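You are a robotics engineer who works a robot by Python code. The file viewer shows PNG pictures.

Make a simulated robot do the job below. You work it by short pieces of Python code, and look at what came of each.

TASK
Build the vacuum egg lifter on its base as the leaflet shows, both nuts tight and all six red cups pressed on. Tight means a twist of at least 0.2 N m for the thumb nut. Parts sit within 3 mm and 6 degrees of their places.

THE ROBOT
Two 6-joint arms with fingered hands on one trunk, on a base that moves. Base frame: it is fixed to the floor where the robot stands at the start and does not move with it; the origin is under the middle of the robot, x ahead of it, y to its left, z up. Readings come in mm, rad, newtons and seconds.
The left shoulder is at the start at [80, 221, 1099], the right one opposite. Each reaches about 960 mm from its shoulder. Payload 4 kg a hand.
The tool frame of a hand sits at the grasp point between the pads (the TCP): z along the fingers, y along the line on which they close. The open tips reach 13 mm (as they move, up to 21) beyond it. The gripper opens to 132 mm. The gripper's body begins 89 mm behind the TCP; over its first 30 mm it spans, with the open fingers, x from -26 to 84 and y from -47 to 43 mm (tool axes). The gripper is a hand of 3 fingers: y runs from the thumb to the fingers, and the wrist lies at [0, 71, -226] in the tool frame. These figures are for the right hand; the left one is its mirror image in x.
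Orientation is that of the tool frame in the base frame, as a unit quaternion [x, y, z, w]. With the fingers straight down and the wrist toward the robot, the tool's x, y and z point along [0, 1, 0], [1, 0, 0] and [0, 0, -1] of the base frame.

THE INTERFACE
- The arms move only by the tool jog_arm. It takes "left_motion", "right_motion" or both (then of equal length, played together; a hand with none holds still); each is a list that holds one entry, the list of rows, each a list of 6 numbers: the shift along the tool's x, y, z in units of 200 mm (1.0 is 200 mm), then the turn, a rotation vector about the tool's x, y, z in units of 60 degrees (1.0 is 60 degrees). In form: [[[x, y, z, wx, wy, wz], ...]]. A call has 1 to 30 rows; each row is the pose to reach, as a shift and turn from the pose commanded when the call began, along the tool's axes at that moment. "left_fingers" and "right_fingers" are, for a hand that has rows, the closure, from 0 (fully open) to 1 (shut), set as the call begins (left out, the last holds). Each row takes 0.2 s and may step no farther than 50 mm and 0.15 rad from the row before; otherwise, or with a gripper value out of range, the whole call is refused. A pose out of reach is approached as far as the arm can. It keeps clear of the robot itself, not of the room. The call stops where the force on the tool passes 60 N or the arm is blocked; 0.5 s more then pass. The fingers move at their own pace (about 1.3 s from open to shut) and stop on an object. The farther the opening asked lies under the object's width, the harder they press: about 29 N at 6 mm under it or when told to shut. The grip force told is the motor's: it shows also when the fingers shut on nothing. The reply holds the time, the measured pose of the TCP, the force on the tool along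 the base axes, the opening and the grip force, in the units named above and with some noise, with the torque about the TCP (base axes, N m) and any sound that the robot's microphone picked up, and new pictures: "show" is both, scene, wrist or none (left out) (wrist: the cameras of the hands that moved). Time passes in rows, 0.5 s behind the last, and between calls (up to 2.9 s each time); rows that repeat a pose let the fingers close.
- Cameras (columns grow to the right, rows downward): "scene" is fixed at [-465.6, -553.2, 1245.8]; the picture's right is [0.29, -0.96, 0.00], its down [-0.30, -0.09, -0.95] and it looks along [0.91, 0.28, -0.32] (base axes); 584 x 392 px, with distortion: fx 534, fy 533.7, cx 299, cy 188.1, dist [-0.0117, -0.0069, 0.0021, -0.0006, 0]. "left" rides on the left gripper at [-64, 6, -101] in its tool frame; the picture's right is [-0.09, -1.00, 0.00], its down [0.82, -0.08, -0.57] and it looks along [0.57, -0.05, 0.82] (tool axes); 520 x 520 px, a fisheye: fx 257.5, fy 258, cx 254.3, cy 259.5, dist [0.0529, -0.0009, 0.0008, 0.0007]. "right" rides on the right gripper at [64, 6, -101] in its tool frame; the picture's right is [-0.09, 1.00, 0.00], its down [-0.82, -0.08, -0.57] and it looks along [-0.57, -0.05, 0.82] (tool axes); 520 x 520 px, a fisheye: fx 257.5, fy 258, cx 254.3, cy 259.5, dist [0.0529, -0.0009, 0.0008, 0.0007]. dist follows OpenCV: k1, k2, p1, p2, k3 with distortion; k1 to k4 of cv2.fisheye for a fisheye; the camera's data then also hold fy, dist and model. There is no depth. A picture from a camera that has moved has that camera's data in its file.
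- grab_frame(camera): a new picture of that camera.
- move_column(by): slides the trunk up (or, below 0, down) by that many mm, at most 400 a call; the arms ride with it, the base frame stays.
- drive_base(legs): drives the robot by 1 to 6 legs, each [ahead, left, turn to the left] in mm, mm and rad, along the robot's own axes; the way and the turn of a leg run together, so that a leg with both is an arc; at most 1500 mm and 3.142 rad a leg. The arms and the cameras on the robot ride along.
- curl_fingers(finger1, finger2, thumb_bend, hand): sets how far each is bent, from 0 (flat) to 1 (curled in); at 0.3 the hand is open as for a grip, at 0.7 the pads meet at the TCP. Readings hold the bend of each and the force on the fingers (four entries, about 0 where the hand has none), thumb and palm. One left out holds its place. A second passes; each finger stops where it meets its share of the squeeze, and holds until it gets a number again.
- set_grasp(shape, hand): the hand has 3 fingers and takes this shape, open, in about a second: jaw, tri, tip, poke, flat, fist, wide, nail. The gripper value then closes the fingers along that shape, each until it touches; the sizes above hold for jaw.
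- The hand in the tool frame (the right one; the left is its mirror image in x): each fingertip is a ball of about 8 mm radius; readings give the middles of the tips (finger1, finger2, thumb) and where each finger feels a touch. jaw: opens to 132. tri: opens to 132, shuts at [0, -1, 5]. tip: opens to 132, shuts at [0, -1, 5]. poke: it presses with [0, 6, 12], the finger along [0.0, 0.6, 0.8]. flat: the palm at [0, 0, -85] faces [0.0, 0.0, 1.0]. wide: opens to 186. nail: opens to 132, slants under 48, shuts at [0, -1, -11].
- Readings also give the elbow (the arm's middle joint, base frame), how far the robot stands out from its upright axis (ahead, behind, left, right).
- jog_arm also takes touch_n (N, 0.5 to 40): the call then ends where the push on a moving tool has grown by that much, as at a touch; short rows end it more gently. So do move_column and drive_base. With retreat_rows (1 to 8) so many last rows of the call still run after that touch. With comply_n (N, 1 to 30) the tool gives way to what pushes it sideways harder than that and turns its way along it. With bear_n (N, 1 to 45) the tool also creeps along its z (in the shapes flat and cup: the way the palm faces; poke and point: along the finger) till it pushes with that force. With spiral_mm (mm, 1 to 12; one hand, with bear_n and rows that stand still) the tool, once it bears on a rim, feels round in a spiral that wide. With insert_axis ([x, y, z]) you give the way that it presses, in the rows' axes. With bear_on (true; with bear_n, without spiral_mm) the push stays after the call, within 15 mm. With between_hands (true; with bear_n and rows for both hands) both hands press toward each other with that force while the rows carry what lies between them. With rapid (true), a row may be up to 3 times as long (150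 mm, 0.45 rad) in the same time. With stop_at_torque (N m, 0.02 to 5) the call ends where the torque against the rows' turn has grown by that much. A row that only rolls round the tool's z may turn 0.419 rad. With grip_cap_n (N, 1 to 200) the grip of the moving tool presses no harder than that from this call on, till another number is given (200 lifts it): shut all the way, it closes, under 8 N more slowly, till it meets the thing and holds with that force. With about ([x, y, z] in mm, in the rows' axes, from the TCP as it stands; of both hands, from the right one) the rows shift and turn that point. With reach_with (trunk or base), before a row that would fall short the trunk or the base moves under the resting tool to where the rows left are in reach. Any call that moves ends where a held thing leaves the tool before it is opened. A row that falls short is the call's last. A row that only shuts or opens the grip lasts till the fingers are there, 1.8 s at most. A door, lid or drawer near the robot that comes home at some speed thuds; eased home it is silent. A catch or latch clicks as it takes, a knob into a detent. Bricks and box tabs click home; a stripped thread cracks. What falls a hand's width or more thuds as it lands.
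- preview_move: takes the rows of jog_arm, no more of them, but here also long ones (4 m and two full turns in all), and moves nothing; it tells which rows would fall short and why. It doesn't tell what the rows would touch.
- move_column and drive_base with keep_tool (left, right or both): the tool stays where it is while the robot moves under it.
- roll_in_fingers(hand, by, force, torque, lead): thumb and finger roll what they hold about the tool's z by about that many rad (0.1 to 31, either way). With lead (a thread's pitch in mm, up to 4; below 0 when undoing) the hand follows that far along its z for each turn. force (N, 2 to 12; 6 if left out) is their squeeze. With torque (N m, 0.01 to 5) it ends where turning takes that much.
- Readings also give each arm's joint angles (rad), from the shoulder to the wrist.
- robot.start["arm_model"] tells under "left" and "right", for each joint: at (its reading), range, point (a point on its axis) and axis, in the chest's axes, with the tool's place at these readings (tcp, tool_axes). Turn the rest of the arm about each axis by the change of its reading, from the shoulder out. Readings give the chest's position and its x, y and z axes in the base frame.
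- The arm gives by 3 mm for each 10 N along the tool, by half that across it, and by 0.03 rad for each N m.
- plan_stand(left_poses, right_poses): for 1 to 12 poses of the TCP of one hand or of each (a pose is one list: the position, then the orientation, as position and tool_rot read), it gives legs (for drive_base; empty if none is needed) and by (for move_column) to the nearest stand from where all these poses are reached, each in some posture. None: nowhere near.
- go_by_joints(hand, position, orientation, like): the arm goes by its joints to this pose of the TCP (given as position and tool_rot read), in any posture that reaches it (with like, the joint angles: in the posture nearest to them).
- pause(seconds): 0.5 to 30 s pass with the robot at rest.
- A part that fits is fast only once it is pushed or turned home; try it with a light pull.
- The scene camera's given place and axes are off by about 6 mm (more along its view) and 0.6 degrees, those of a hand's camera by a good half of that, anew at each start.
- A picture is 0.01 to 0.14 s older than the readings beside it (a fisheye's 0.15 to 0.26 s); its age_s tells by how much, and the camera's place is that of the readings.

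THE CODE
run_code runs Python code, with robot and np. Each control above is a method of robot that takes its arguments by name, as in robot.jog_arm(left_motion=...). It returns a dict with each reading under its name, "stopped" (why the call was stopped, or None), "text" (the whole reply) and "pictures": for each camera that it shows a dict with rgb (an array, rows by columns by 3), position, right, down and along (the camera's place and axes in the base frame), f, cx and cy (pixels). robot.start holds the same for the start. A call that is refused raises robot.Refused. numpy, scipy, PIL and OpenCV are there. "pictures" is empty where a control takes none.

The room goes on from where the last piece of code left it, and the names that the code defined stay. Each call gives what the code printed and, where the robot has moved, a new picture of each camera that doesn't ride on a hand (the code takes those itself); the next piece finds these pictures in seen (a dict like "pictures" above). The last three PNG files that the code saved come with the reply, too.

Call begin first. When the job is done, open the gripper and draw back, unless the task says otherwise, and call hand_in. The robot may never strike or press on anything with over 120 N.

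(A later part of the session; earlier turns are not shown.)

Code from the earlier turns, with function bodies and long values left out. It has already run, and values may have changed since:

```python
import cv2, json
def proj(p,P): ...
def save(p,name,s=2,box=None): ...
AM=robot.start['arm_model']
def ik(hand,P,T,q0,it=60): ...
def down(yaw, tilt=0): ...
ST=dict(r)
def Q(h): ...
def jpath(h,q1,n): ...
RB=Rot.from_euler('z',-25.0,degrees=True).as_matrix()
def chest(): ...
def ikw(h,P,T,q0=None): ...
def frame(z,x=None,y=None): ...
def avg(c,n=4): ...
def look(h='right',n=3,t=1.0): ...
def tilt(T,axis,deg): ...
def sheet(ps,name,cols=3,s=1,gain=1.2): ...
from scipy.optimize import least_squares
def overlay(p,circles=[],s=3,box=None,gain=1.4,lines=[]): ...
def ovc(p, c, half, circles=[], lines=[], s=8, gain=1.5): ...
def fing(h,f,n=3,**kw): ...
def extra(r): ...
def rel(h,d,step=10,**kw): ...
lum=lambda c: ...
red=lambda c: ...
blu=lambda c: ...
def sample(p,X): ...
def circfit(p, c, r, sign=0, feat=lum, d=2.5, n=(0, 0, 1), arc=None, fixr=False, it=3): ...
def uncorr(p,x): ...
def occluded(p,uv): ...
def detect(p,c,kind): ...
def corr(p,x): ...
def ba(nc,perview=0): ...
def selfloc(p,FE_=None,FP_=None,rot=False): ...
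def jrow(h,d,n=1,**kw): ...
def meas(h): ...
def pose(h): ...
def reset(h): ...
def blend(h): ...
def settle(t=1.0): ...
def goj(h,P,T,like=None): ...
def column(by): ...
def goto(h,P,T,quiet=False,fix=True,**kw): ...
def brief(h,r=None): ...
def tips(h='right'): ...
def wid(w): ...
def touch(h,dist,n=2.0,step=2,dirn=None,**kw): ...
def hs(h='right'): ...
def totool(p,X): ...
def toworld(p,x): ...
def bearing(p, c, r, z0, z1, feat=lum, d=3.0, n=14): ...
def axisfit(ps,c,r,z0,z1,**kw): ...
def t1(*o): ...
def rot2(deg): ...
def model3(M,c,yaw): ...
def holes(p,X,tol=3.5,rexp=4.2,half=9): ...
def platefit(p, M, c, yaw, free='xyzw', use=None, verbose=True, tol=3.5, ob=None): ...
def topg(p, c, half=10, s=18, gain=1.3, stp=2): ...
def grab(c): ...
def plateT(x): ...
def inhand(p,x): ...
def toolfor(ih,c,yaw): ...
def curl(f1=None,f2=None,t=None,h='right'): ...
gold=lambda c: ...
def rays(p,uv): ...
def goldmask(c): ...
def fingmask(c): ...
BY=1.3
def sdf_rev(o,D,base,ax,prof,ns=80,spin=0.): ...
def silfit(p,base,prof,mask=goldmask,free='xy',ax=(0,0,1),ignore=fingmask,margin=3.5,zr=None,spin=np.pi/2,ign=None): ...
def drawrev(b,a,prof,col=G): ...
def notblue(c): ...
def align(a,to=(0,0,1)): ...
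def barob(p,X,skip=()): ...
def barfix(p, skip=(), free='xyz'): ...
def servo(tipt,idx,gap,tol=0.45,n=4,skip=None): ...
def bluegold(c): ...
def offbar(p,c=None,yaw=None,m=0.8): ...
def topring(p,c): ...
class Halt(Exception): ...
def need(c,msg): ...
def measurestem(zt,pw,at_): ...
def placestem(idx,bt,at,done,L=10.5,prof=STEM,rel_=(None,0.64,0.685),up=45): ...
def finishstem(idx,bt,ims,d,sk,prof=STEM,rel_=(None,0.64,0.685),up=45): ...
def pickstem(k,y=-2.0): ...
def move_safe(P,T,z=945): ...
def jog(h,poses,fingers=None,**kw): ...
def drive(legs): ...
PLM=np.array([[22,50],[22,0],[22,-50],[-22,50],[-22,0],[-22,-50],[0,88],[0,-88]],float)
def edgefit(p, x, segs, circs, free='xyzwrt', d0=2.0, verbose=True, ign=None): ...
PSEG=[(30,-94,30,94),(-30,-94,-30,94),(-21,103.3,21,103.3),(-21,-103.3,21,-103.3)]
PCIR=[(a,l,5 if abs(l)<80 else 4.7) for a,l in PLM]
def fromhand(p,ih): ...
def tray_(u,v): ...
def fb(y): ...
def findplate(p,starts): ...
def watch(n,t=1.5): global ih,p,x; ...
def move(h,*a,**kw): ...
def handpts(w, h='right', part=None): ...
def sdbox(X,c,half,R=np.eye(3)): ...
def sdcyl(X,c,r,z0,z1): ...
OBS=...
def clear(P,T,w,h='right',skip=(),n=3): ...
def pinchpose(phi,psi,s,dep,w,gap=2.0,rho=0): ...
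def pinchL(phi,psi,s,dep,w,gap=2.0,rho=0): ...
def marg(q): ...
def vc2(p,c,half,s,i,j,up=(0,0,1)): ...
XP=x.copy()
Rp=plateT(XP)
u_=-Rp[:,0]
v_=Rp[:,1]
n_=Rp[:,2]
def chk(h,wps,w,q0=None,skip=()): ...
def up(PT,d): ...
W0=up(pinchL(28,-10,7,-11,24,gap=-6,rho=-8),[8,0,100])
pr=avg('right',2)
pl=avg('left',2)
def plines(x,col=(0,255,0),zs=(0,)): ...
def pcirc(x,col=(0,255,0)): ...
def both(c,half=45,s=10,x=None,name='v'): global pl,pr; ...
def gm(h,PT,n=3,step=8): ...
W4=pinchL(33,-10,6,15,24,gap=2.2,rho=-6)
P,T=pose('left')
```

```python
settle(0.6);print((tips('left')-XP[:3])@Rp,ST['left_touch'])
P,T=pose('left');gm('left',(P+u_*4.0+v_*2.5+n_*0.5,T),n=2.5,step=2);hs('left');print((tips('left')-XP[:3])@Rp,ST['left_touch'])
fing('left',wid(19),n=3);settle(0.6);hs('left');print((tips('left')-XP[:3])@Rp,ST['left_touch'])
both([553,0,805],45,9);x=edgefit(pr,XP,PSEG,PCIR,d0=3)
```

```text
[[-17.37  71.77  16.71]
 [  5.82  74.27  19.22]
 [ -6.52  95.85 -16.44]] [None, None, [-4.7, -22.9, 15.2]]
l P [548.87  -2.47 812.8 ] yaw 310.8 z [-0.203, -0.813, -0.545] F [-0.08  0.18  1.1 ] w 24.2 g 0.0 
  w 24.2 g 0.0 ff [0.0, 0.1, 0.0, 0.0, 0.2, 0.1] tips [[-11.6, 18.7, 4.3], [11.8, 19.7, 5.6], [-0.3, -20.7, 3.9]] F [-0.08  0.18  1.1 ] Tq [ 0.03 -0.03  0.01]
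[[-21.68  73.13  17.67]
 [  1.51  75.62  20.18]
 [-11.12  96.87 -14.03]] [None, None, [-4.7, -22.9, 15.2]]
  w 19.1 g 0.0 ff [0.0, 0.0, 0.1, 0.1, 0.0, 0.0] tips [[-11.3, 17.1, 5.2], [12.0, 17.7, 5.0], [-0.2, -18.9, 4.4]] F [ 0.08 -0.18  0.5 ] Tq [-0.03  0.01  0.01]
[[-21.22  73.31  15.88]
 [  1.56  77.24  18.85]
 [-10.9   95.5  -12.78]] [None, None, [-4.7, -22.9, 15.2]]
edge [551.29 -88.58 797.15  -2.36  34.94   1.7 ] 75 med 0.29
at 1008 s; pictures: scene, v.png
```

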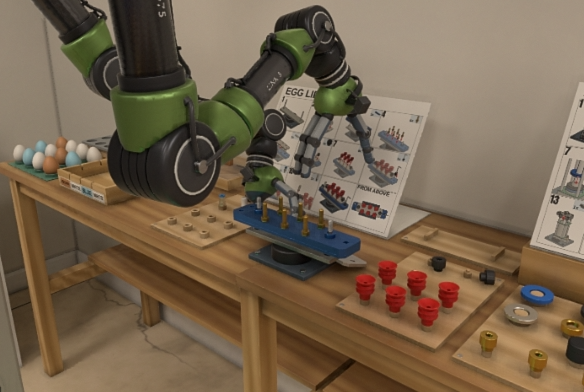

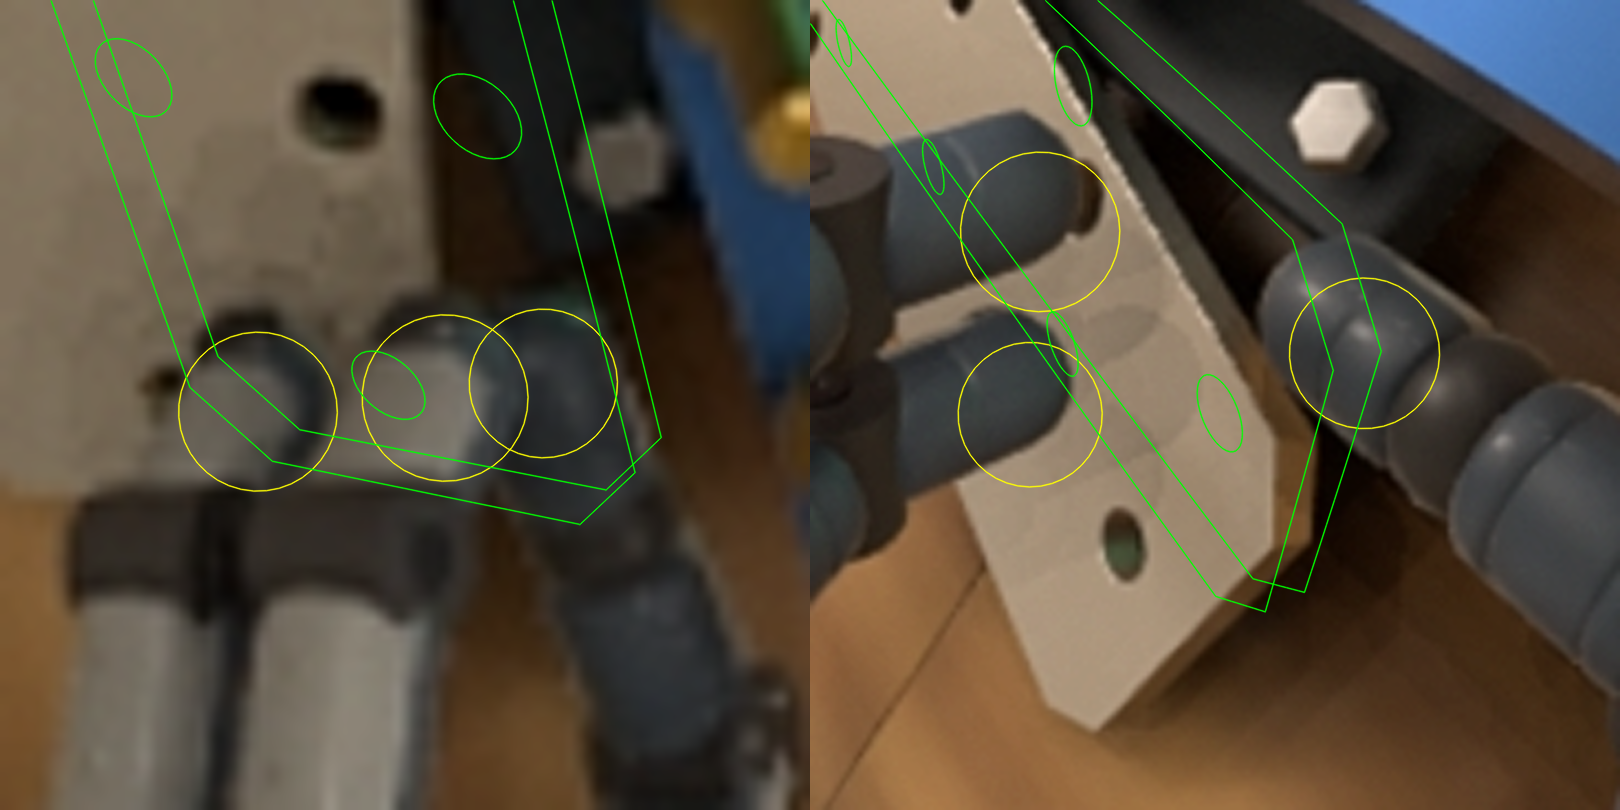

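```python
settle(1.0);hs('left');pr=avg('right',3);pl=avg('left',3)
x=findplate(pr,[[a,-90,z,w,r,0] for a in (556,564) for z in (790,797) for w in (-8,-13,-18) for r in (15,28)])
im=overlay(pr,pcirc(x),2.6,(100,30,420,380),1.3,plines(x));save(im,'a',1);save(np.clip(pl['rgb']*1.3,0,255).astype(np.uint8),'l',2)
print((tips('left')-x[:3])@plateT(x),tips('left'))
for q,_ in plines(x,zs=(-6,)): print(q)
```

```text
w 19.1 g 0.0 ff [0.0, 0.0, 0.0, 0.0, 0.0, 0.0] tips [[-11.3, 17.1, 5.2], [12.0, 17.7, 5.0], [-0.2, -18.9, 4.4]] F [0.31 0.04 0.1 ] Tq [ 0.01 -0.04 -0.02]
edge [559.18 -89.53 793.99 -12.58  15.45   3.26] 231 med 0.22
score 280.24823
[[-35.94  68.21  23.9 ]
 [-14.56  75.45  18.08]
 [-40.29  88.56  -7.51]] [[546.62 -16.74 826.55]
 [566.72 -13.84 815.1 ]
 [538.59   5.8  797.43]]
[[ 565.32 -187.24  780.36]
 [ 606.18   -3.74  779.75]
 [ 599.75    7.23  782.17]
 [ 560.31   16.05  793.6 ]
 [ 549.84    8.86  796.07]
 [ 508.97 -174.64  796.68]
 [ 515.4  -185.61  794.27]
 [ 554.84 -194.43  782.84]
 [ 565.32 -187.24  780.36]]
at 1009 s; pictures: scene, a.png, l.png
```

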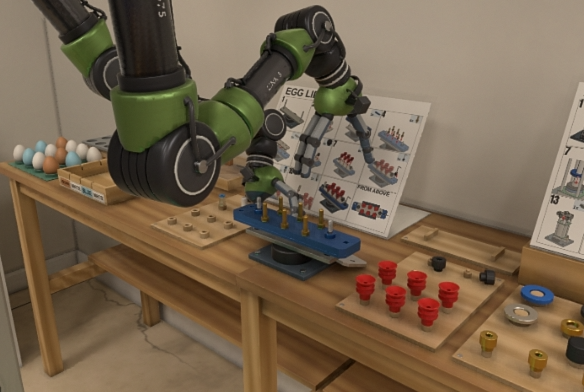

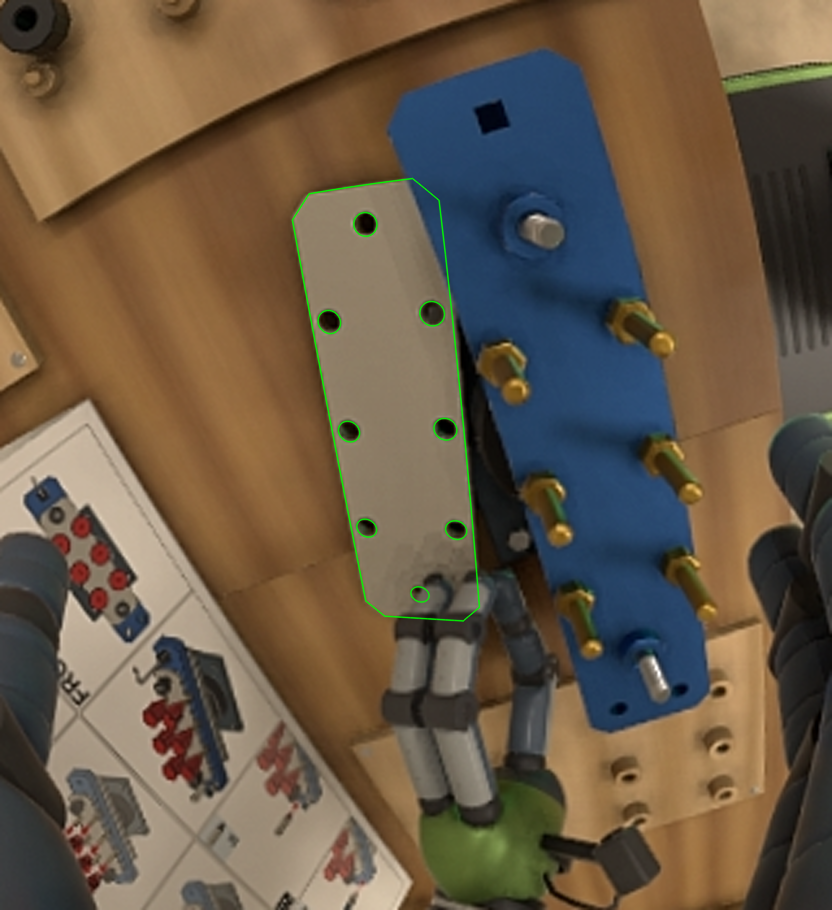

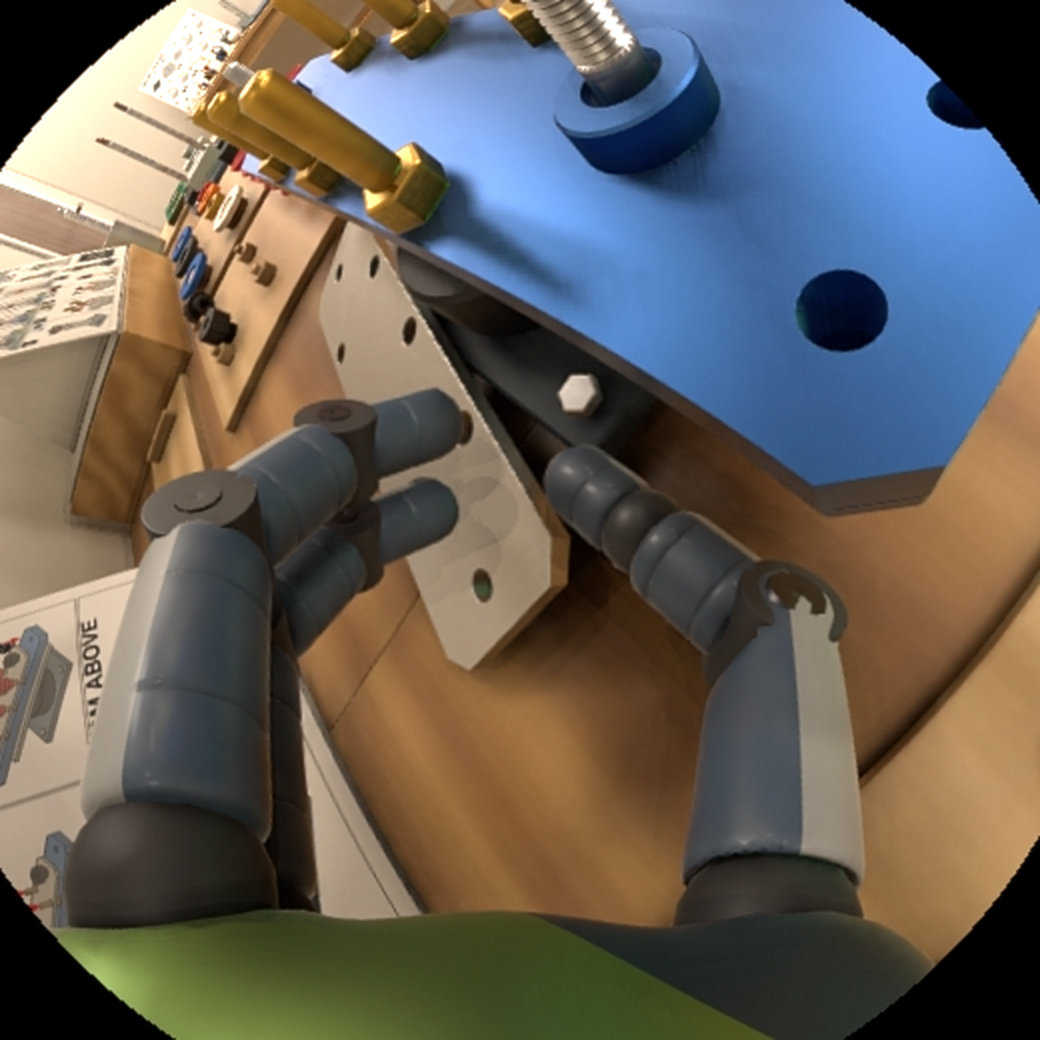

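```python
XP=x.copy()
# fix depth so that the back bottom edge lies on the bench
for k in range(3):
    q=plines(XP,zs=(-6,))[0][0];dz=778-(q[0,2]+q[1,2])/2;d=XP[:3]-pr['position'];XP[:3]+=d*dz/d[2]
    XP=edgefit(pr,XP,PSEG,PCIR,free='xywr',verbose=False)
print(XP,plines(XP,zs=(-6,))[0][0][[0,1,4,5]])
Rp=plateT(XP);v_=Rp[:,1].copy();v_[2]=0;v_/=np.linalg.norm(v_);b_=np.cross(v_,[0,0,1.]);print(v_,b_)
OBS['bolt']=lambda X:np.minimum(sdcyl(X,(520.5,-15),6,786,792),sdcyl(X,(523,-131),6,786,792))
def flip(phi,chi,dep,w,zt=789.5,zf=789.5,gap=2.0):
    F=XP[:3]+Rp@[-30,103.3-dep,-6]
    ball=F-b_*(np.sqrt(8.6**2-min(8,F[2]-zt)**2)+gap);ball[2]=zt
    T0=tilt(frame(-np.cos(np.radians(phi))*v_-np.sin(np.radians(phi))*np.array([0,0,1.]),y=b_),[0,0,1],-chi)
    ax=np.cross(T0[:,1],[0,0,1.]);th=np.array([0,-(w/2+8.7),4.3]);f2=np.array([12,w/2+7.8,5.2])
    rho=min(np.linspace(-20,20,401),key=lambda r:abs((tilt(T0,ax,r)@(f2-th))[2]-(zf-zt)))
    T=tilt(T0,ax,rho);P=ball-T@th
    return P,T,rho,(P+T@f2-XP[:3])@np.array([b_,v_]).T
for phi in (35,42,50,58):
  for chi in (0,8,16):
    P,T,rho,f2=flip(phi,chi,17,60);q,e=ikw('left',P,T,Q('left'));print(phi,chi,round(rho,1),f2,round(marg(q),2) if e<3e-3 else -1,clear(P,T,60,'left',skip=('table',),n=4))
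```

```text
[559.26 -88.99 790.72 -12.42  12.8    3.26] [[ 566.16 -186.69  777.33]
 [ 606.75   -3.13  778.72]
 [ 549.69    9.38  792.42]
 [ 509.1  -174.18  791.03]]
[0.22 0.98 0.  ] [ 0.98 -0.22  0.  ]
35 0 7.7 [36.51 92.44] -1 [(-1.0, 't', 'foot'), (-0.8, 'b', 'feel'), (4.7, 't', 'basebar'), (6.6, 't', 'bar')]
35 8 7.7 [36.61 81.63] -1 [(-1.7, 't', 'foot'), (7.3, 'b', 'feel'), (10.3, 't', 'bolt'), (10.6, 't', 'basebar')]
35 16 7.7 [35.21 70.92] -1 [(-2.7, 't', 'foot'), (10.2, 't', 'bolt'), (12.7, 'b', 'leaf'), (16.2, 't', 'basebar')]
42 0 7.1 [36.4  93.65] -1 [(-1.0, 't', 'foot'), (1.2, 't', 'bar'), (2.2, 't', 'basebar'), (11.3, 't', 'bolt')]
42 8 7.1 [36.68 82.85] -1 [(-1.4, 't', 'foot'), (6.2, 't', 'bar'), (8.3, 't', 'basebar'), (11.2, 't', 'bolt')]
42 16 7.1 [35.45 72.12] -1 [(-2.2, 't', 'foot'), (11.1, 't', 'bolt'), (11.3, 't', 'bar'), (14.0, 't', 'basebar')]
50 0 6.3 [36.27 94.9 ] 0.28 [(-3.1, 't', 'bar'), (-1.0, 't', 'foot'), (-0.4, 't', 'basebar'), (11.3, 't', 'bolt')]
50 8 6.3 [36.72 84.11] -1 [(-1.0, 't', 'foot'), (0.8, 't', 'bar'), (5.1, 't', 'basebar'), (11.3, 't', 'bolt')]
50 16 6.3 [35.67 73.36] -1 [(-1.3, 't', 'foot'), (6.0, 't', 'bar'), (10.8, 't', 'basebar'), (11.3, 't', 'bolt')]
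58 0 5.3 [36.14 95.99] 0.2 [(-7.8, 't', 'bar'), (-1.0, 't', 'foot'), (0.2, 't', 'basebar'), (11.3, 't', 'bolt')]
58 8 5.3 [36.75 85.2 ] -1 [(-3.3, 't', 'bar'), (-1.0, 't', 'foot'), (4.2, 't', 'basebar'), (11.3, 't', 'bolt')]
58 16 5.3 [35.84 74.44] -1 [(-1.0, 't', 'foot'), (1.8, 't', 'bar'), (8.7, 't', 'basebar'), (11.3, 't', 'bolt')]
at 1009 s; pictures: none, as the robot has not moved
```

```python
def multiplate(ps,x0):
    xs=[edgefit(p,edgefit(p,x0,PSEG,PCIR,d0=4,verbose=False),PSEG,PCIR,verbose=True) for p in ps]
    M=np.c_[PLM,np.zeros(8)];uv=[proj(p,M@plateT(x).T+x[:3]) for p,x in zip(ps,xs)]
    s=least_squares(lambda z:np.concatenate([(proj(p,M@plateT(z).T+z[:3])-u).ravel() for p,u in zip(ps,uv)]),x0)
    print('joint',s.x,'rms %.2f'%np.sqrt((s.fun**2).mean()));return s.x
pa=pr
move('right',[640,-150,930],down(165));pb=look()
move('right',[600,-170,900],tilt(down(165),[1,0,0],15));pc=look()
x=multiplate([pa,pb,pc],XP);print(plines(x,zs=(-6,))[0][0][[0,1,4,5]])
sheet([overlay(p,pcirc(x),1.3,None,1.3,plines(x,zs=(0,-6))) for p in (pb,pc)],'v',2,1.4,1)
```

```text
r P [ 638.08 -151.42  928.7 ] yaw 165.1 z [-0.003, -0.0, -1.0] F [-0.14 -0.18 -0.2 ] w 131.5 g 0.1 []
r P [ 601.97 -167.93  900.3 ] yaw 165.5 z [0.002, 0.262, -0.965] F [-0.89  0.25  0.6 ] w 131.5 g 0.0 []
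edge [559.16 -89.55 794.2  -12.6   15.49   3.24] 231 med 0.20
edge [560.09 -89.95 793.   -12.5   15.82   3.06] 263 med 0.17
edge [559.47 -89.82 793.61 -12.65  16.11   3.4 ] 258 med 0.18
joint [559.53 -89.37 792.66 -12.63  15.78   3.61] rms 0.32
[[ 565.44 -187.02  778.42]
 [ 606.59   -3.58  778.64]
 [ 550.36    9.01  795.36]
 [ 509.21 -174.43  795.14]]
at 1014 s; pictures: scene, v.png
```

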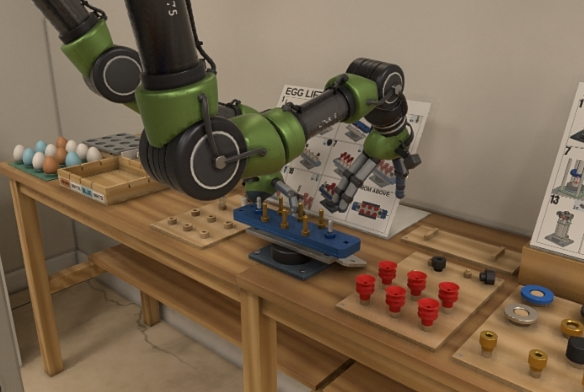

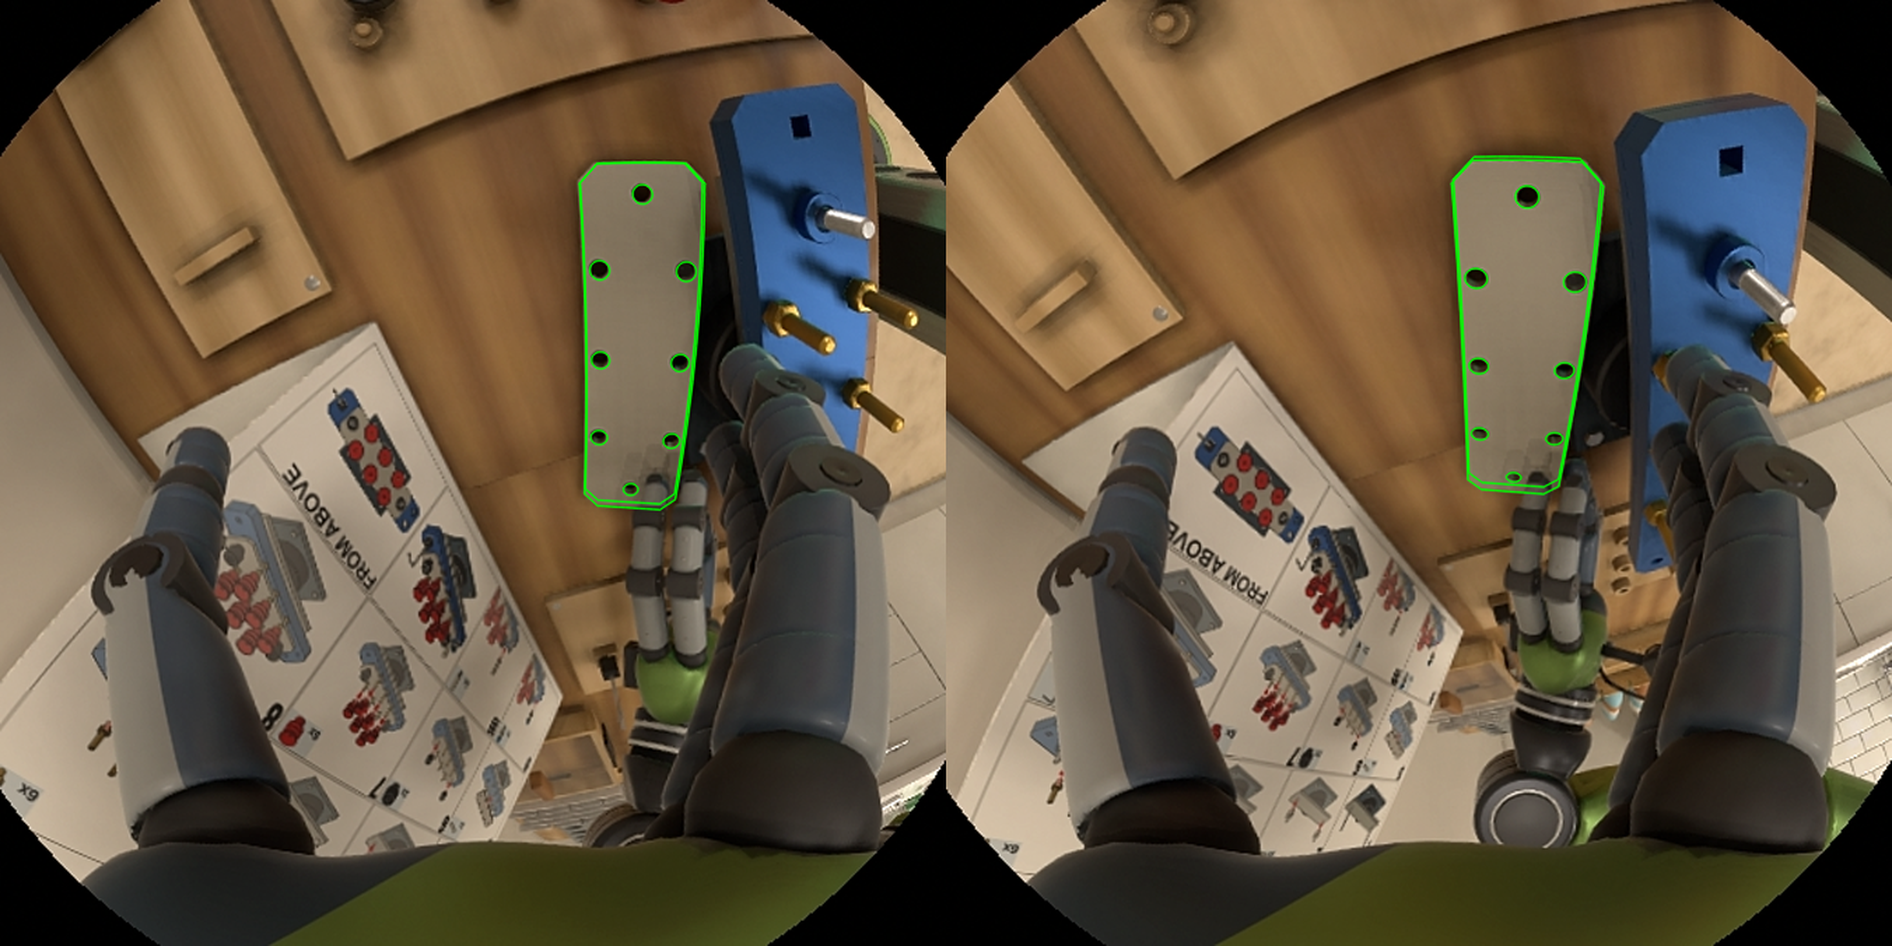

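```python
XP=x.copy();XP[2]-=0.4
Rp=plateT(XP);v_=Rp[:,1].copy();v_[2]=0;v_/=np.linalg.norm(v_);b_=np.cross(v_,[0,0,1.])
c0,C0=chest()
def mg_at(h,PT,dc,q0):
    q,e=ik(h,C0.T@(PT[0]-c0-np.array(dc,float)),C0.T@PT[1],q0,80);rg_=np.array(AM[h]['range'])
    m=np.minimum(q-rg_[:,0],rg_[:,1]-q);return (round(float(m[[0,1,3,4,5,6]].min()),2),int([0,1,3,4,5,6][np.argmin(m[[0,1,3,4,5,6]])])) if e<3e-3 else -1
PF,TF,rho,f2=flip(42,8,13,60);print(PF,rho,f2,clear(PF,TF,60,'left',n=7))
Tv=down(-12.6);Th=frame([1,0,0],y=[0,0,1])
L=[(PF,TF),(PF+b_*24,TF),(PF+[0,0,50],TF),(np.array([590,-65,825.]),Tv),(np.array([590,-65,825.]),tilt(Tv,b_,-20)),(np.array([590,-65,900.]),Tv),(np.array([560,-55,950.]),tilt(Th,[0,1,0],45)),(np.array([470,-48,930.]),Th),(np.array([470,-48,880.]),Th)]
for dc in ([0,0,0],[0,0,-30],[0,0,-60],[0,-100,0],[0,-100,-30],[0,-100,-60],[0,-200,-30],[-50,-100,-60],[-50,-200,-60]):
    print(dc,[mg_at('left',PT,dc,[-0.3,0.5,0,0.8,0.5,-1.6,-0.6]) for PT in L])
```

```text
[577.84  -3.13 797.14] 7.100000000000001 [38.24 86.86] [(2.1, 't', 'foot'), (2.8, 't', 'table'), (3.3, 'f2', 'table'), (8.4, 't', 'bar'), (12.2, 't', 'basebar'), (15.5, 't', 'bolt'), (21.0, 'f1', 'table')]
[0, 0, 0] [-1, -1, (0.13, 5), -1, -1, -1, (0.17, 5), (0.64, 0), (0.64, 0)]
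[0, 0, -30] [-1, -1, -1, -1, (0.13, 5), -1, (0.09, 5), (0.64, 0), (0.64, 0)]
[0, 0, -60] [(0.05, 5), -1, -1, (0.01, 5), -1, -1, (0.01, 5), (0.64, 0), (0.64, 0)]
[0, -100, 0] [-1, -1, -1, (0.0, 5), (0.02, 5), -1, (0.14, 5), (0.76, 3), (0.79, 0)]
[0, -100, -30] [(0.15, 5), -1, -1, -1, -1, -1, (0.05, 5), (0.66, 3), (0.79, 0)]
[0, -100, -60] [-1, (0.1, 5), -1, -1, -1, -1, -1, (0.57, 3), (0.72, 3)]
[0, -200, -30] [-1, -1, -1, -1, -1, -1, (0.04, 5), (0.53, 3), (0.61, 1)]
[-50, -100, -60] [-1, -1, -1, -1, -1, -1, (0.0, 5), (0.62, 3), (0.78, 3)]
[-50, -200, -60] [-1, -1, -1, -1, -1, -1, -1, (0.49, 3), (0.65, 3)]
at 1014 s; pictures: none, as the robot has not moved
```

```python
def window(h,PT,da,dl,q0=[-0.3,0.5,0,0.9,0.5,-1.7,-0.6],m=0.06):
    q=np.array(q0,float);ok=[]
    rg_=np.array(AM[h]['range'])
    for dz in range(-160,200,10):
        q1,e=ik(h,C0.T@(PT[0]-c0-np.array([da,dl,dz])),C0.T@PT[1],q,40)
        if e<3e-3:
            if q1[3]>0.25 and np.minimum(q1-rg_[:,0],rg_[:,1]-q1)[[0,1,4,5,6]].min()>m: ok.append(dz)
            if q1[3]>0.4: q=q1
    return (min(ok),max(ok)) if ok else None
for da,dl in ((0,-100),(0,0),(0,100),(25,0),(25,100)):
    print(da,dl,[window('left',PT,da,dl) for PT in L[:7]])
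r=robot.preview_move(left_motion=[[[0,0,0,0,0,0]]]);print(r['text'][:600])
```

```text
0 -100 [None, None, None, (20, 30), (10, 30), (90, 100), (-20, 190)]
0 0 [(-50, -50), None, (0, 0), (-50, -50), (-40, -30), None, (-40, 190)]
0 100 [(-100, -100), (-130, -130), (-50, -50), None, (-120, -120), None, (-70, 190)]
25 0 [(-30, -20), (-50, -50), (20, 30), (-20, -20), (-10, 10), (50, 60), (-30, 190)]
25 100 [(-80, -60), (-100, -100), (-30, -10), None, (-90, -80), None, (-60, 190)]
every row is in reach
left fingertips at the last pose, as now bent (base frame): [[487.0, -246.0, 827.0], [507.0, -252.0, 815.0], [491.0, -222.0, 798.0]]
at 1014 s; pictures: scene
```

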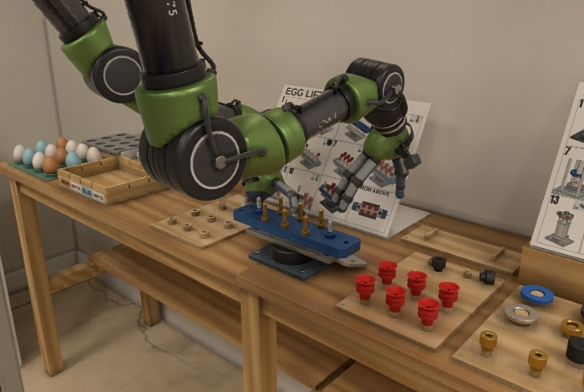

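```python
def flipR(phi,chi,dep,w,zt=789.5,zf=789.3,gap=2.0):
    F=XP[:3]+Rp@[-30,103.3-dep,-6]
    ball=F-b_*(np.sqrt(8.2**2-min(8,F[2]-zf)**2)+gap);ball[2]=zf
    T0=tilt(frame(-np.cos(np.radians(phi))*v_-np.sin(np.radians(phi))*np.array([0,0,1.]),y=-b_),[0,0,1],-chi)
    ax=np.cross(T0[:,1],[0,0,1.]);th=np.array([0,-(w/2+8.7),4.3]);f2=np.array([-12,w/2+7.8,5.2])
    rho=min(np.linspace(-20,20,401),key=lambda r:abs((tilt(T0,ax,r)@(f2-th))[2]-(zf-zt)))
    T=tilt(T0,ax,rho);P=ball-T@f2
    return P,T,rho,(P+T@th-XP[:3])@np.array([b_,v_]).T
for phi in (42,50,58,66,75):
  for chi in (0,10,20):
    P,T,rho,f2=flipR(phi,chi,13,62);print(phi,chi,round(rho,1),f2,[[mg_at('right',(P,T),[0,dl,dz],q0) for q0 in ([0.3,0.2,0,1.4,-0.8,-1.4,-2.4],[0.3,0.2,0,1.4,-0.8,-1.4,2.4])] for dl,dz in ((0,0),(150,0),(0,-100))],clear(P,T,62,'right',skip=('table',),n=3))
```

```text
42 0 6.8 [40.66 82.94] [[-1, -1], [(0.49, 6), -1], [(0.43, 5), -1]] [(3.9, 'f2', 'foot'), (4.9, 'f1', 'bar'), (8.5, 'f2', 'bar')]
42 10 6.8 [38.18 69.32] [[-1, -1], [(0.61, 6), -1], [(0.35, 5), -1]] [(3.3, 'f2', 'foot'), (7.4, 'f1', 'bar'), (9.2, 'f1', 'basebar')]
42 20 6.8 [33.37 56.33] [[-1, -1], [(0.5, 3), -1], [(0.29, 5), -1]] [(3.0, 'f2', 'foot'), (8.1, 'f1', 'bolt'), (9.6, 'f1', 'bar')]
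50 0 6.0 [40.53 81.68] [[(0.51, 3), -1], [(0.44, 6), -1], [(0.44, 5), -1]] [(2.9, 'f1', 'bar'), (3.9, 'f2', 'foot'), (6.5, 'f2', 'bar')]
50 10 6.0 [37.84 68.1 ] [[-1, -1], [(0.56, 6), -1], [(0.36, 5), -1]] [(3.9, 'f2', 'foot'), (4.7, 'f1', 'bar'), (6.6, 'f1', 'bolt')]
50 20 6.0 [32.82 55.2 ] [[-1, -1], [(0.61, 5), -1], [(0.28, 5), -1]] [(3.9, 'f2', 'foot'), (4.6, 'f1', 'bolt'), (6.2, 'f1', 'bar')]
58 0 5.0 [40.41 80.6 ] [[(0.7, 6), -1], [(0.42, 6), -1], [(0.46, 6), -1]] [(0.7, 'f1', 'bar'), (3.9, 'f2', 'foot'), (4.5, 'f2', 'bar')]
58 10 5.0 [37.52 67.06] [[(0.63, 5), -1], [(0.54, 6), -1], [(0.39, 5), -1]] [(1.5, 'f1', 'bar'), (3.9, 'f2', 'foot'), (4.0, 'f1', 'bolt')]
58 20 5.0 [32.33 54.22] [[(0.56, 5), -1], [(0.64, 5), -1], [(0.3, 5), -1]] [(1.0, 'f1', 'bolt'), (2.7, 'f1', 'bar'), (3.9, 'f2', 'foot')]
66 0 4.0 [40.29 79.7 ] [[(0.68, 6), -1], [(0.39, 6), -1], [(0.47, 6), -1]] [(-2.4, 'f1', 'bar'), (2.2, 'f2', 'bar'), (3.4, 'f1', 'foot')]
66 10 4.0 [37.25 66.19] [[(0.66, 5), -1], [(0.53, 6), -1], [(0.43, 5), -1]] [(-1.6, 'f1', 'bar'), (2.2, 'f1', 'bolt'), (2.4, 'f1', 'basebar')]
66 20 4.0 [31.92 53.42] [[(0.58, 5), -1], [(0.66, 6), -1], [(0.34, 5), -1]] [(-1.2, 'f1', 'bar'), (-0.8, 'f1', 'bolt'), (1.6, 'f1', 'basebar')]
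75 0 2.8 [40.18 78.94] [[(0.68, 6), -1], [(0.35, 6), -1], [(0.5, 6), -1]] [(-6.1, 'f1', 'bar'), (-0.8, 'f2', 'bar'), (-0.0, 'f1', 'foot')]
75 10 2.8 [37.02 65.46] [[(0.73, 5), -1], [(0.52, 6), -1], [(0.49, 5), -1]] [(-6.3, 'f1', 'bar'), (-0.9, 'f1', 'foot'), (-0.7, 'f1', 'bolt')]
75 20 2.8 [31.56 52.74] [[(0.63, 5), -1], [(0.67, 6), -1], [(0.4, 5), -1]] [(-5.9, 'f1', 'bar'), (-3.3, 'f1', 'bolt'), (-1.4, 'f1', 'basebar')]
at 1014 s; pictures: none, as the robot has not moved
```

```python
P,T=pose('left')
gm('left',(P+[-1,4,6],T),n=2.5,step=3);gm('left',(P+[2,10,35],T),n=3,step=6)
move('left',*W0)
move('right',[560,-130,1020],down(165))
ps=jpath('left',[1.15,0.45,0,2.0,1.05,-1.69,-2.6],28);print(min(clear(P,T,19,'left',n=1)[0] for P,T in ps),ps[-1][0])
r=jog('left',ps);brief('left',r)
r=column(-70);print(extra(r),chest()[0]);brief('right');brief('left')
p=look();x=edgefit(p,XP,PSEG,PCIR,d0=3)
PF,TF,rho,th=flipR(45,4,15,60,gap=1.5);print(PF,rho,th,clear(PF,TF,60,n=7))
P0,T0=pose('right')
chk('right',[(P0,T0),(PF+[15,5,140],TF),(PF+[12,3,60],TF),(PF+[0,0,12],TF),(PF,TF)],60)
```

```text
l P [547.32   1.33 818.3 ] yaw 310.8 z [-0.203, -0.813, -0.545] F [0.11 0.71 0.3 ] w 19.1 g 0.1 
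l P [549.69   8.07 848.8 ] yaw 310.8 z [-0.203, -0.813, -0.545] F [0.1  0.27 0.2 ] w 19.1 g 0.0 
l P [562.4  19.4 915.2] yaw 314.3 z [-0.132, -0.865, -0.485] F [-0.77 -0.25 -0.1 ] w 19.1 g 0.1 []
r P [ 559.89 -129.74 1019.3 ] yaw 164.9 z [0.0, -0.003, -1.0] F [-0.08  0.4  -0.2 ] w 131.5 g 0.0 []
(69.6, 't', 'bar') [ 486.41  574.54 1241.91]
l P [ 484.79  578.15 1239.9 ] yaw 221.8 z [0.561, -0.634, -0.533] F [ 0.12 -0.5   0.4 ] w 19.1 g 0.1 []
[] [  50.27   45.29 1373.9 ]
r P [ 560.06 -128.44  948.8 ] yaw 165.0 z [-0.003, -0.003, -1.0] F [-0.43  0.68 -0.1 ] w 131.5 g 0.0 
l P [ 484.37  577.84 1169.8 ] yaw 221.8 z [0.562, -0.635, -0.53] F [-0.28  1.3   0.2 ] w 19.1 g 0.1 
edge [559.   -88.95 793.02 -12.66  15.17   2.91] 261 med 0.26
[577.81 -10.69 796.97] 6.700000000000003 [38.39 75.09] [(2.4, 't', 'table'), (2.7, 'f2', 'foot'), (3.1, 'f2', 'table'), (4.9, 'f1', 'bar'), (7.9, 'f1', 'basebar'), (10.4, 'f1', 'bolt'), (10.4, 'f2', 'bar')]
to [592.81  -5.69 936.97] margin 0.21 [('stem1', (43.7, 'f2')), ('stem2', (44.0, 'f1')), ('stem0', (47.1, 'f2')), ('stud0', (71.4, 'f2'))]
to [589.81  -7.69 856.97] margin 0.24 [('bar', (21.2, 'f2')), ('stem0', (30.9, 'f1')), ('stud0', (61.1, 'f2'))]
to [577.81 -10.69 808.97] margin 0.38 [('bar', (3.3, 'f1')), ('foot', (8.7, 'f2')), ('basebar', (12.5, 'f2')), ('stem0', (26.2, 'f1'))]
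to [577.81 -10.69 796.97] margin 0.46 [('table', (2.4, 't')), ('foot', (2.7, 'f2')), ('bar', (3.8, 'f1'))]
at 1031 s; pictures: scene
```

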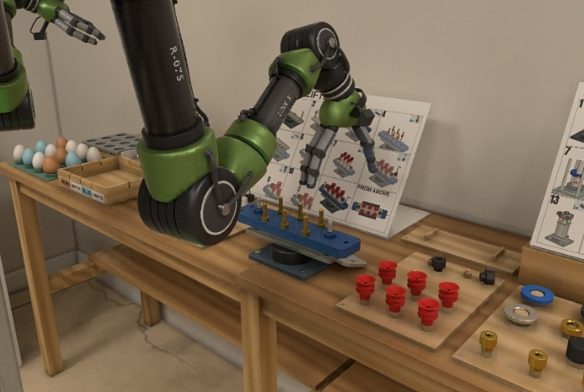

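```python
def both(c,half=45,s=10,x=None,name='v',h='right'):
    global pr
    x=XP if x is None else x
    pr=avg('right',2);cs=[(t,8.3,None,(255,255,0)) for t in tips(h)]+pcirc(x)
    a=ovc(pr,c,half,cs,plines(x,zs=(0,-6)),s,1.3);b=cv2.resize(np.clip(pr['rgb']*1.3,0,255).astype(np.uint8),a.shape[1::-1],interpolation=cv2.INTER_CUBIC)
    sheet([a,b],name,2,1,1)
fing('right',wid(61),n=3,grip_cap_n=6)
move('right',[580,-60,990],down(165));move('right',PF+[15,5,150],TF);print(ST['right_elbow'],Q('right'))
move('right',PF+[12,3,60],TF,step=15);gm('right',(PF+[4,1,28],TF));hs()
both([578,-10,795],60,7.5);x=edgefit(pr,XP,PSEG,PCIR,d0=3);xb=barfix(pr);print(RB.T@np.array(ST['right_elbow']))
```

```text
r P [578.95 -60.82 991.8 ] yaw 165.1 z [-0.002, 0.004, -1.0] F [-0.35  0.28 -0.2 ] w 60.5 g 0.1 []
r P [590.64  -7.82 947.9 ] yaw 163.3 z [-0.284, -0.651, -0.704] F [0.33 0.48 0.4 ] w 60.5 g 0.0 []
[262.8, -171.2, 1067.5] [-0.62  0.53  0.    1.29 -0.94 -1.81 -2.8 ]
r P [589.39  -9.39 859.2 ] yaw 163.4 z [-0.283, -0.65, -0.706] F [-0.82 -0.6  -0.7 ] w 60.5 g 0.1 []
r P [582.    -9.86 824.9 ] yaw 163.6 z [-0.28, -0.649, -0.707] F [ 0.15  0.4  -0.3 ] w 60.5 g 0.1 
  w 60.5 g 0.1 ff [0.0, 0.0, 0.0, 0.0, 0.1, 0.0] tips [[11.9, 38.0, 4.6], [-12.1, 37.9, 5.1], [0.2, -40.6, 4.2]] F [ 0.15  0.4  -0.3 ] Tq [-0.03  0.01  0.03]
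edge [558.69 -89.68 793.09 -12.59  16.08   3.75] 264 med 0.14
fit [487.16 -73.07 853.4    1.3    0.     0.  ] [6] rms 0.00
[ 308.18  -48.06 1064.6 ]
at 1042 s; pictures: scene, v.png
```

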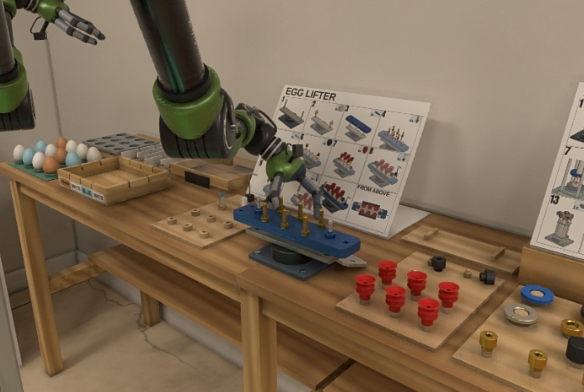

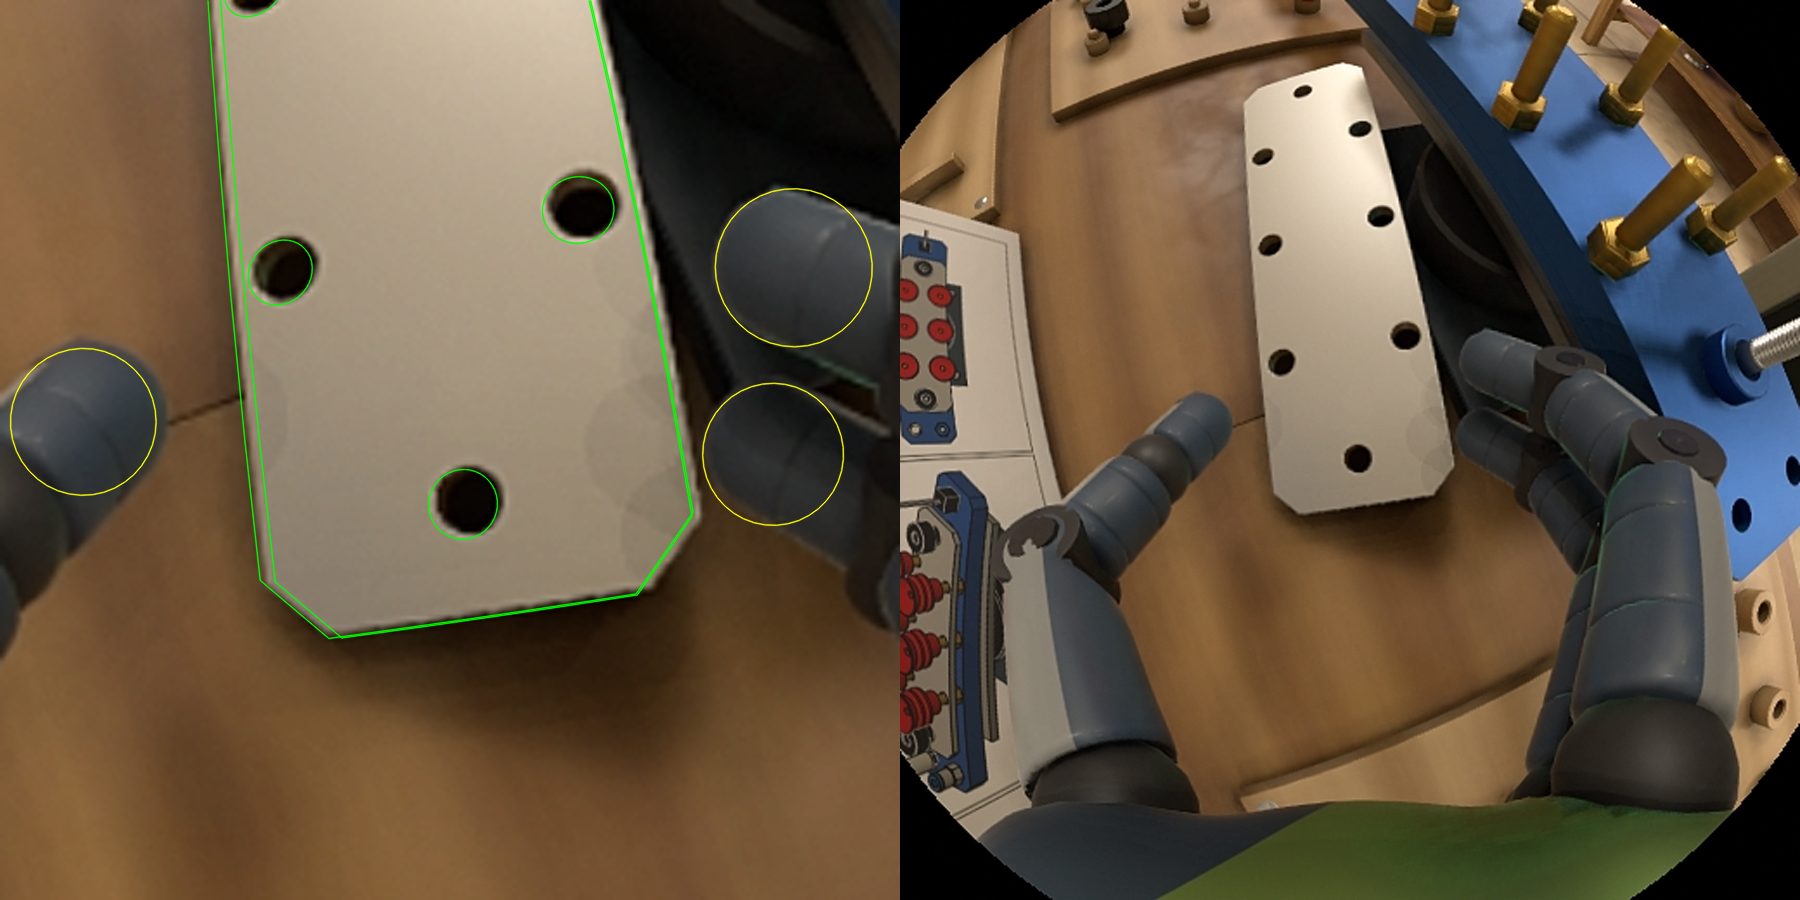

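```python
XP[:2]=x[:2]+[0.1,0.1];Rp=plateT(XP)
PF,TF,rho,th=flipR(45,4,15,60.5,gap=1.5)
chk('right',[pose('right'),(PF+v_*13+[0,0,22],TF),(PF+v_*13,TF),(PF,TF)],60.5)
gm('right',(PF+v_*13+[0,0,22],TF),step=4);gm('right',(PF+v_*13+[0,0,4],TF),n=2,step=3)
r=touch('right',7,n=1.5,step=0.7);settle(0.6);hs();print(tips(),ST['right_touch'],(tips()-XP[:3])@Rp)
both([578,-5,790],60,7.5)
```

```text
to [580.13   1.73 819.01] margin 0.42 [('bar', (5.6, 'f1')), ('basebar', (14.2, 'f2'))]
to [580.13   1.73 797.01] margin 0.43 [('table', (2.5, 't')), ('bar', (5.6, 'f1')), ('basebar', (13.7, 'f2'))]
to [577.29 -10.96 797.01] margin 0.47 [('foot', (2.0, 'f2')), ('table', (2.5, 't')), ('bar', (6.2, 'f1'))]
r P [579.47   0.99 818.7 ] yaw 163.4 z [-0.278, -0.654, -0.704] F [-0.07 -0.8   0.1 ] w 60.5 g 0.0 
r P [579.32   0.14 802.6 ] yaw 162.9 z [-0.284, -0.654, -0.701] F [-0.23 -0.22 -0.2 ] w 60.5 g 0.0 
r P [580.64   1.09 798.3 ] yaw 162.9 z [-0.284, -0.654, -0.701] F [0.3  1.02 0.4 ] w 60.5 g 0.1 ["stopped in row 7 (right hand): the force on the tool changed by as much as was asked; the commanded pose now lies on the row's line, as far along as the tool got"]
  w 60.5 g 0.2 ff [0.0, 0.1, 0.1, 0.0, 2.2, 0.0] tips [[11.9, 38.0, 4.6], [-12.1, 37.9, 5.1], [-0.9, -39.9, 5.3]] F [0.15 0.62 2.1 ] Tq [ 0.01 -0.11  0.01]
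[[541.63   1.11 808.08]
 [544.72  17.5  790.82]
 [617.15 -13.01 789.91]] [None, None, [-4.6, -42.6, 15.4]] [[-39.52  84.75   4.9 ]
 [-35.25 101.41 -11.85]
 [ 39.28  87.49   8.85]]
at 1049 s; pictures: scene, v.png
```

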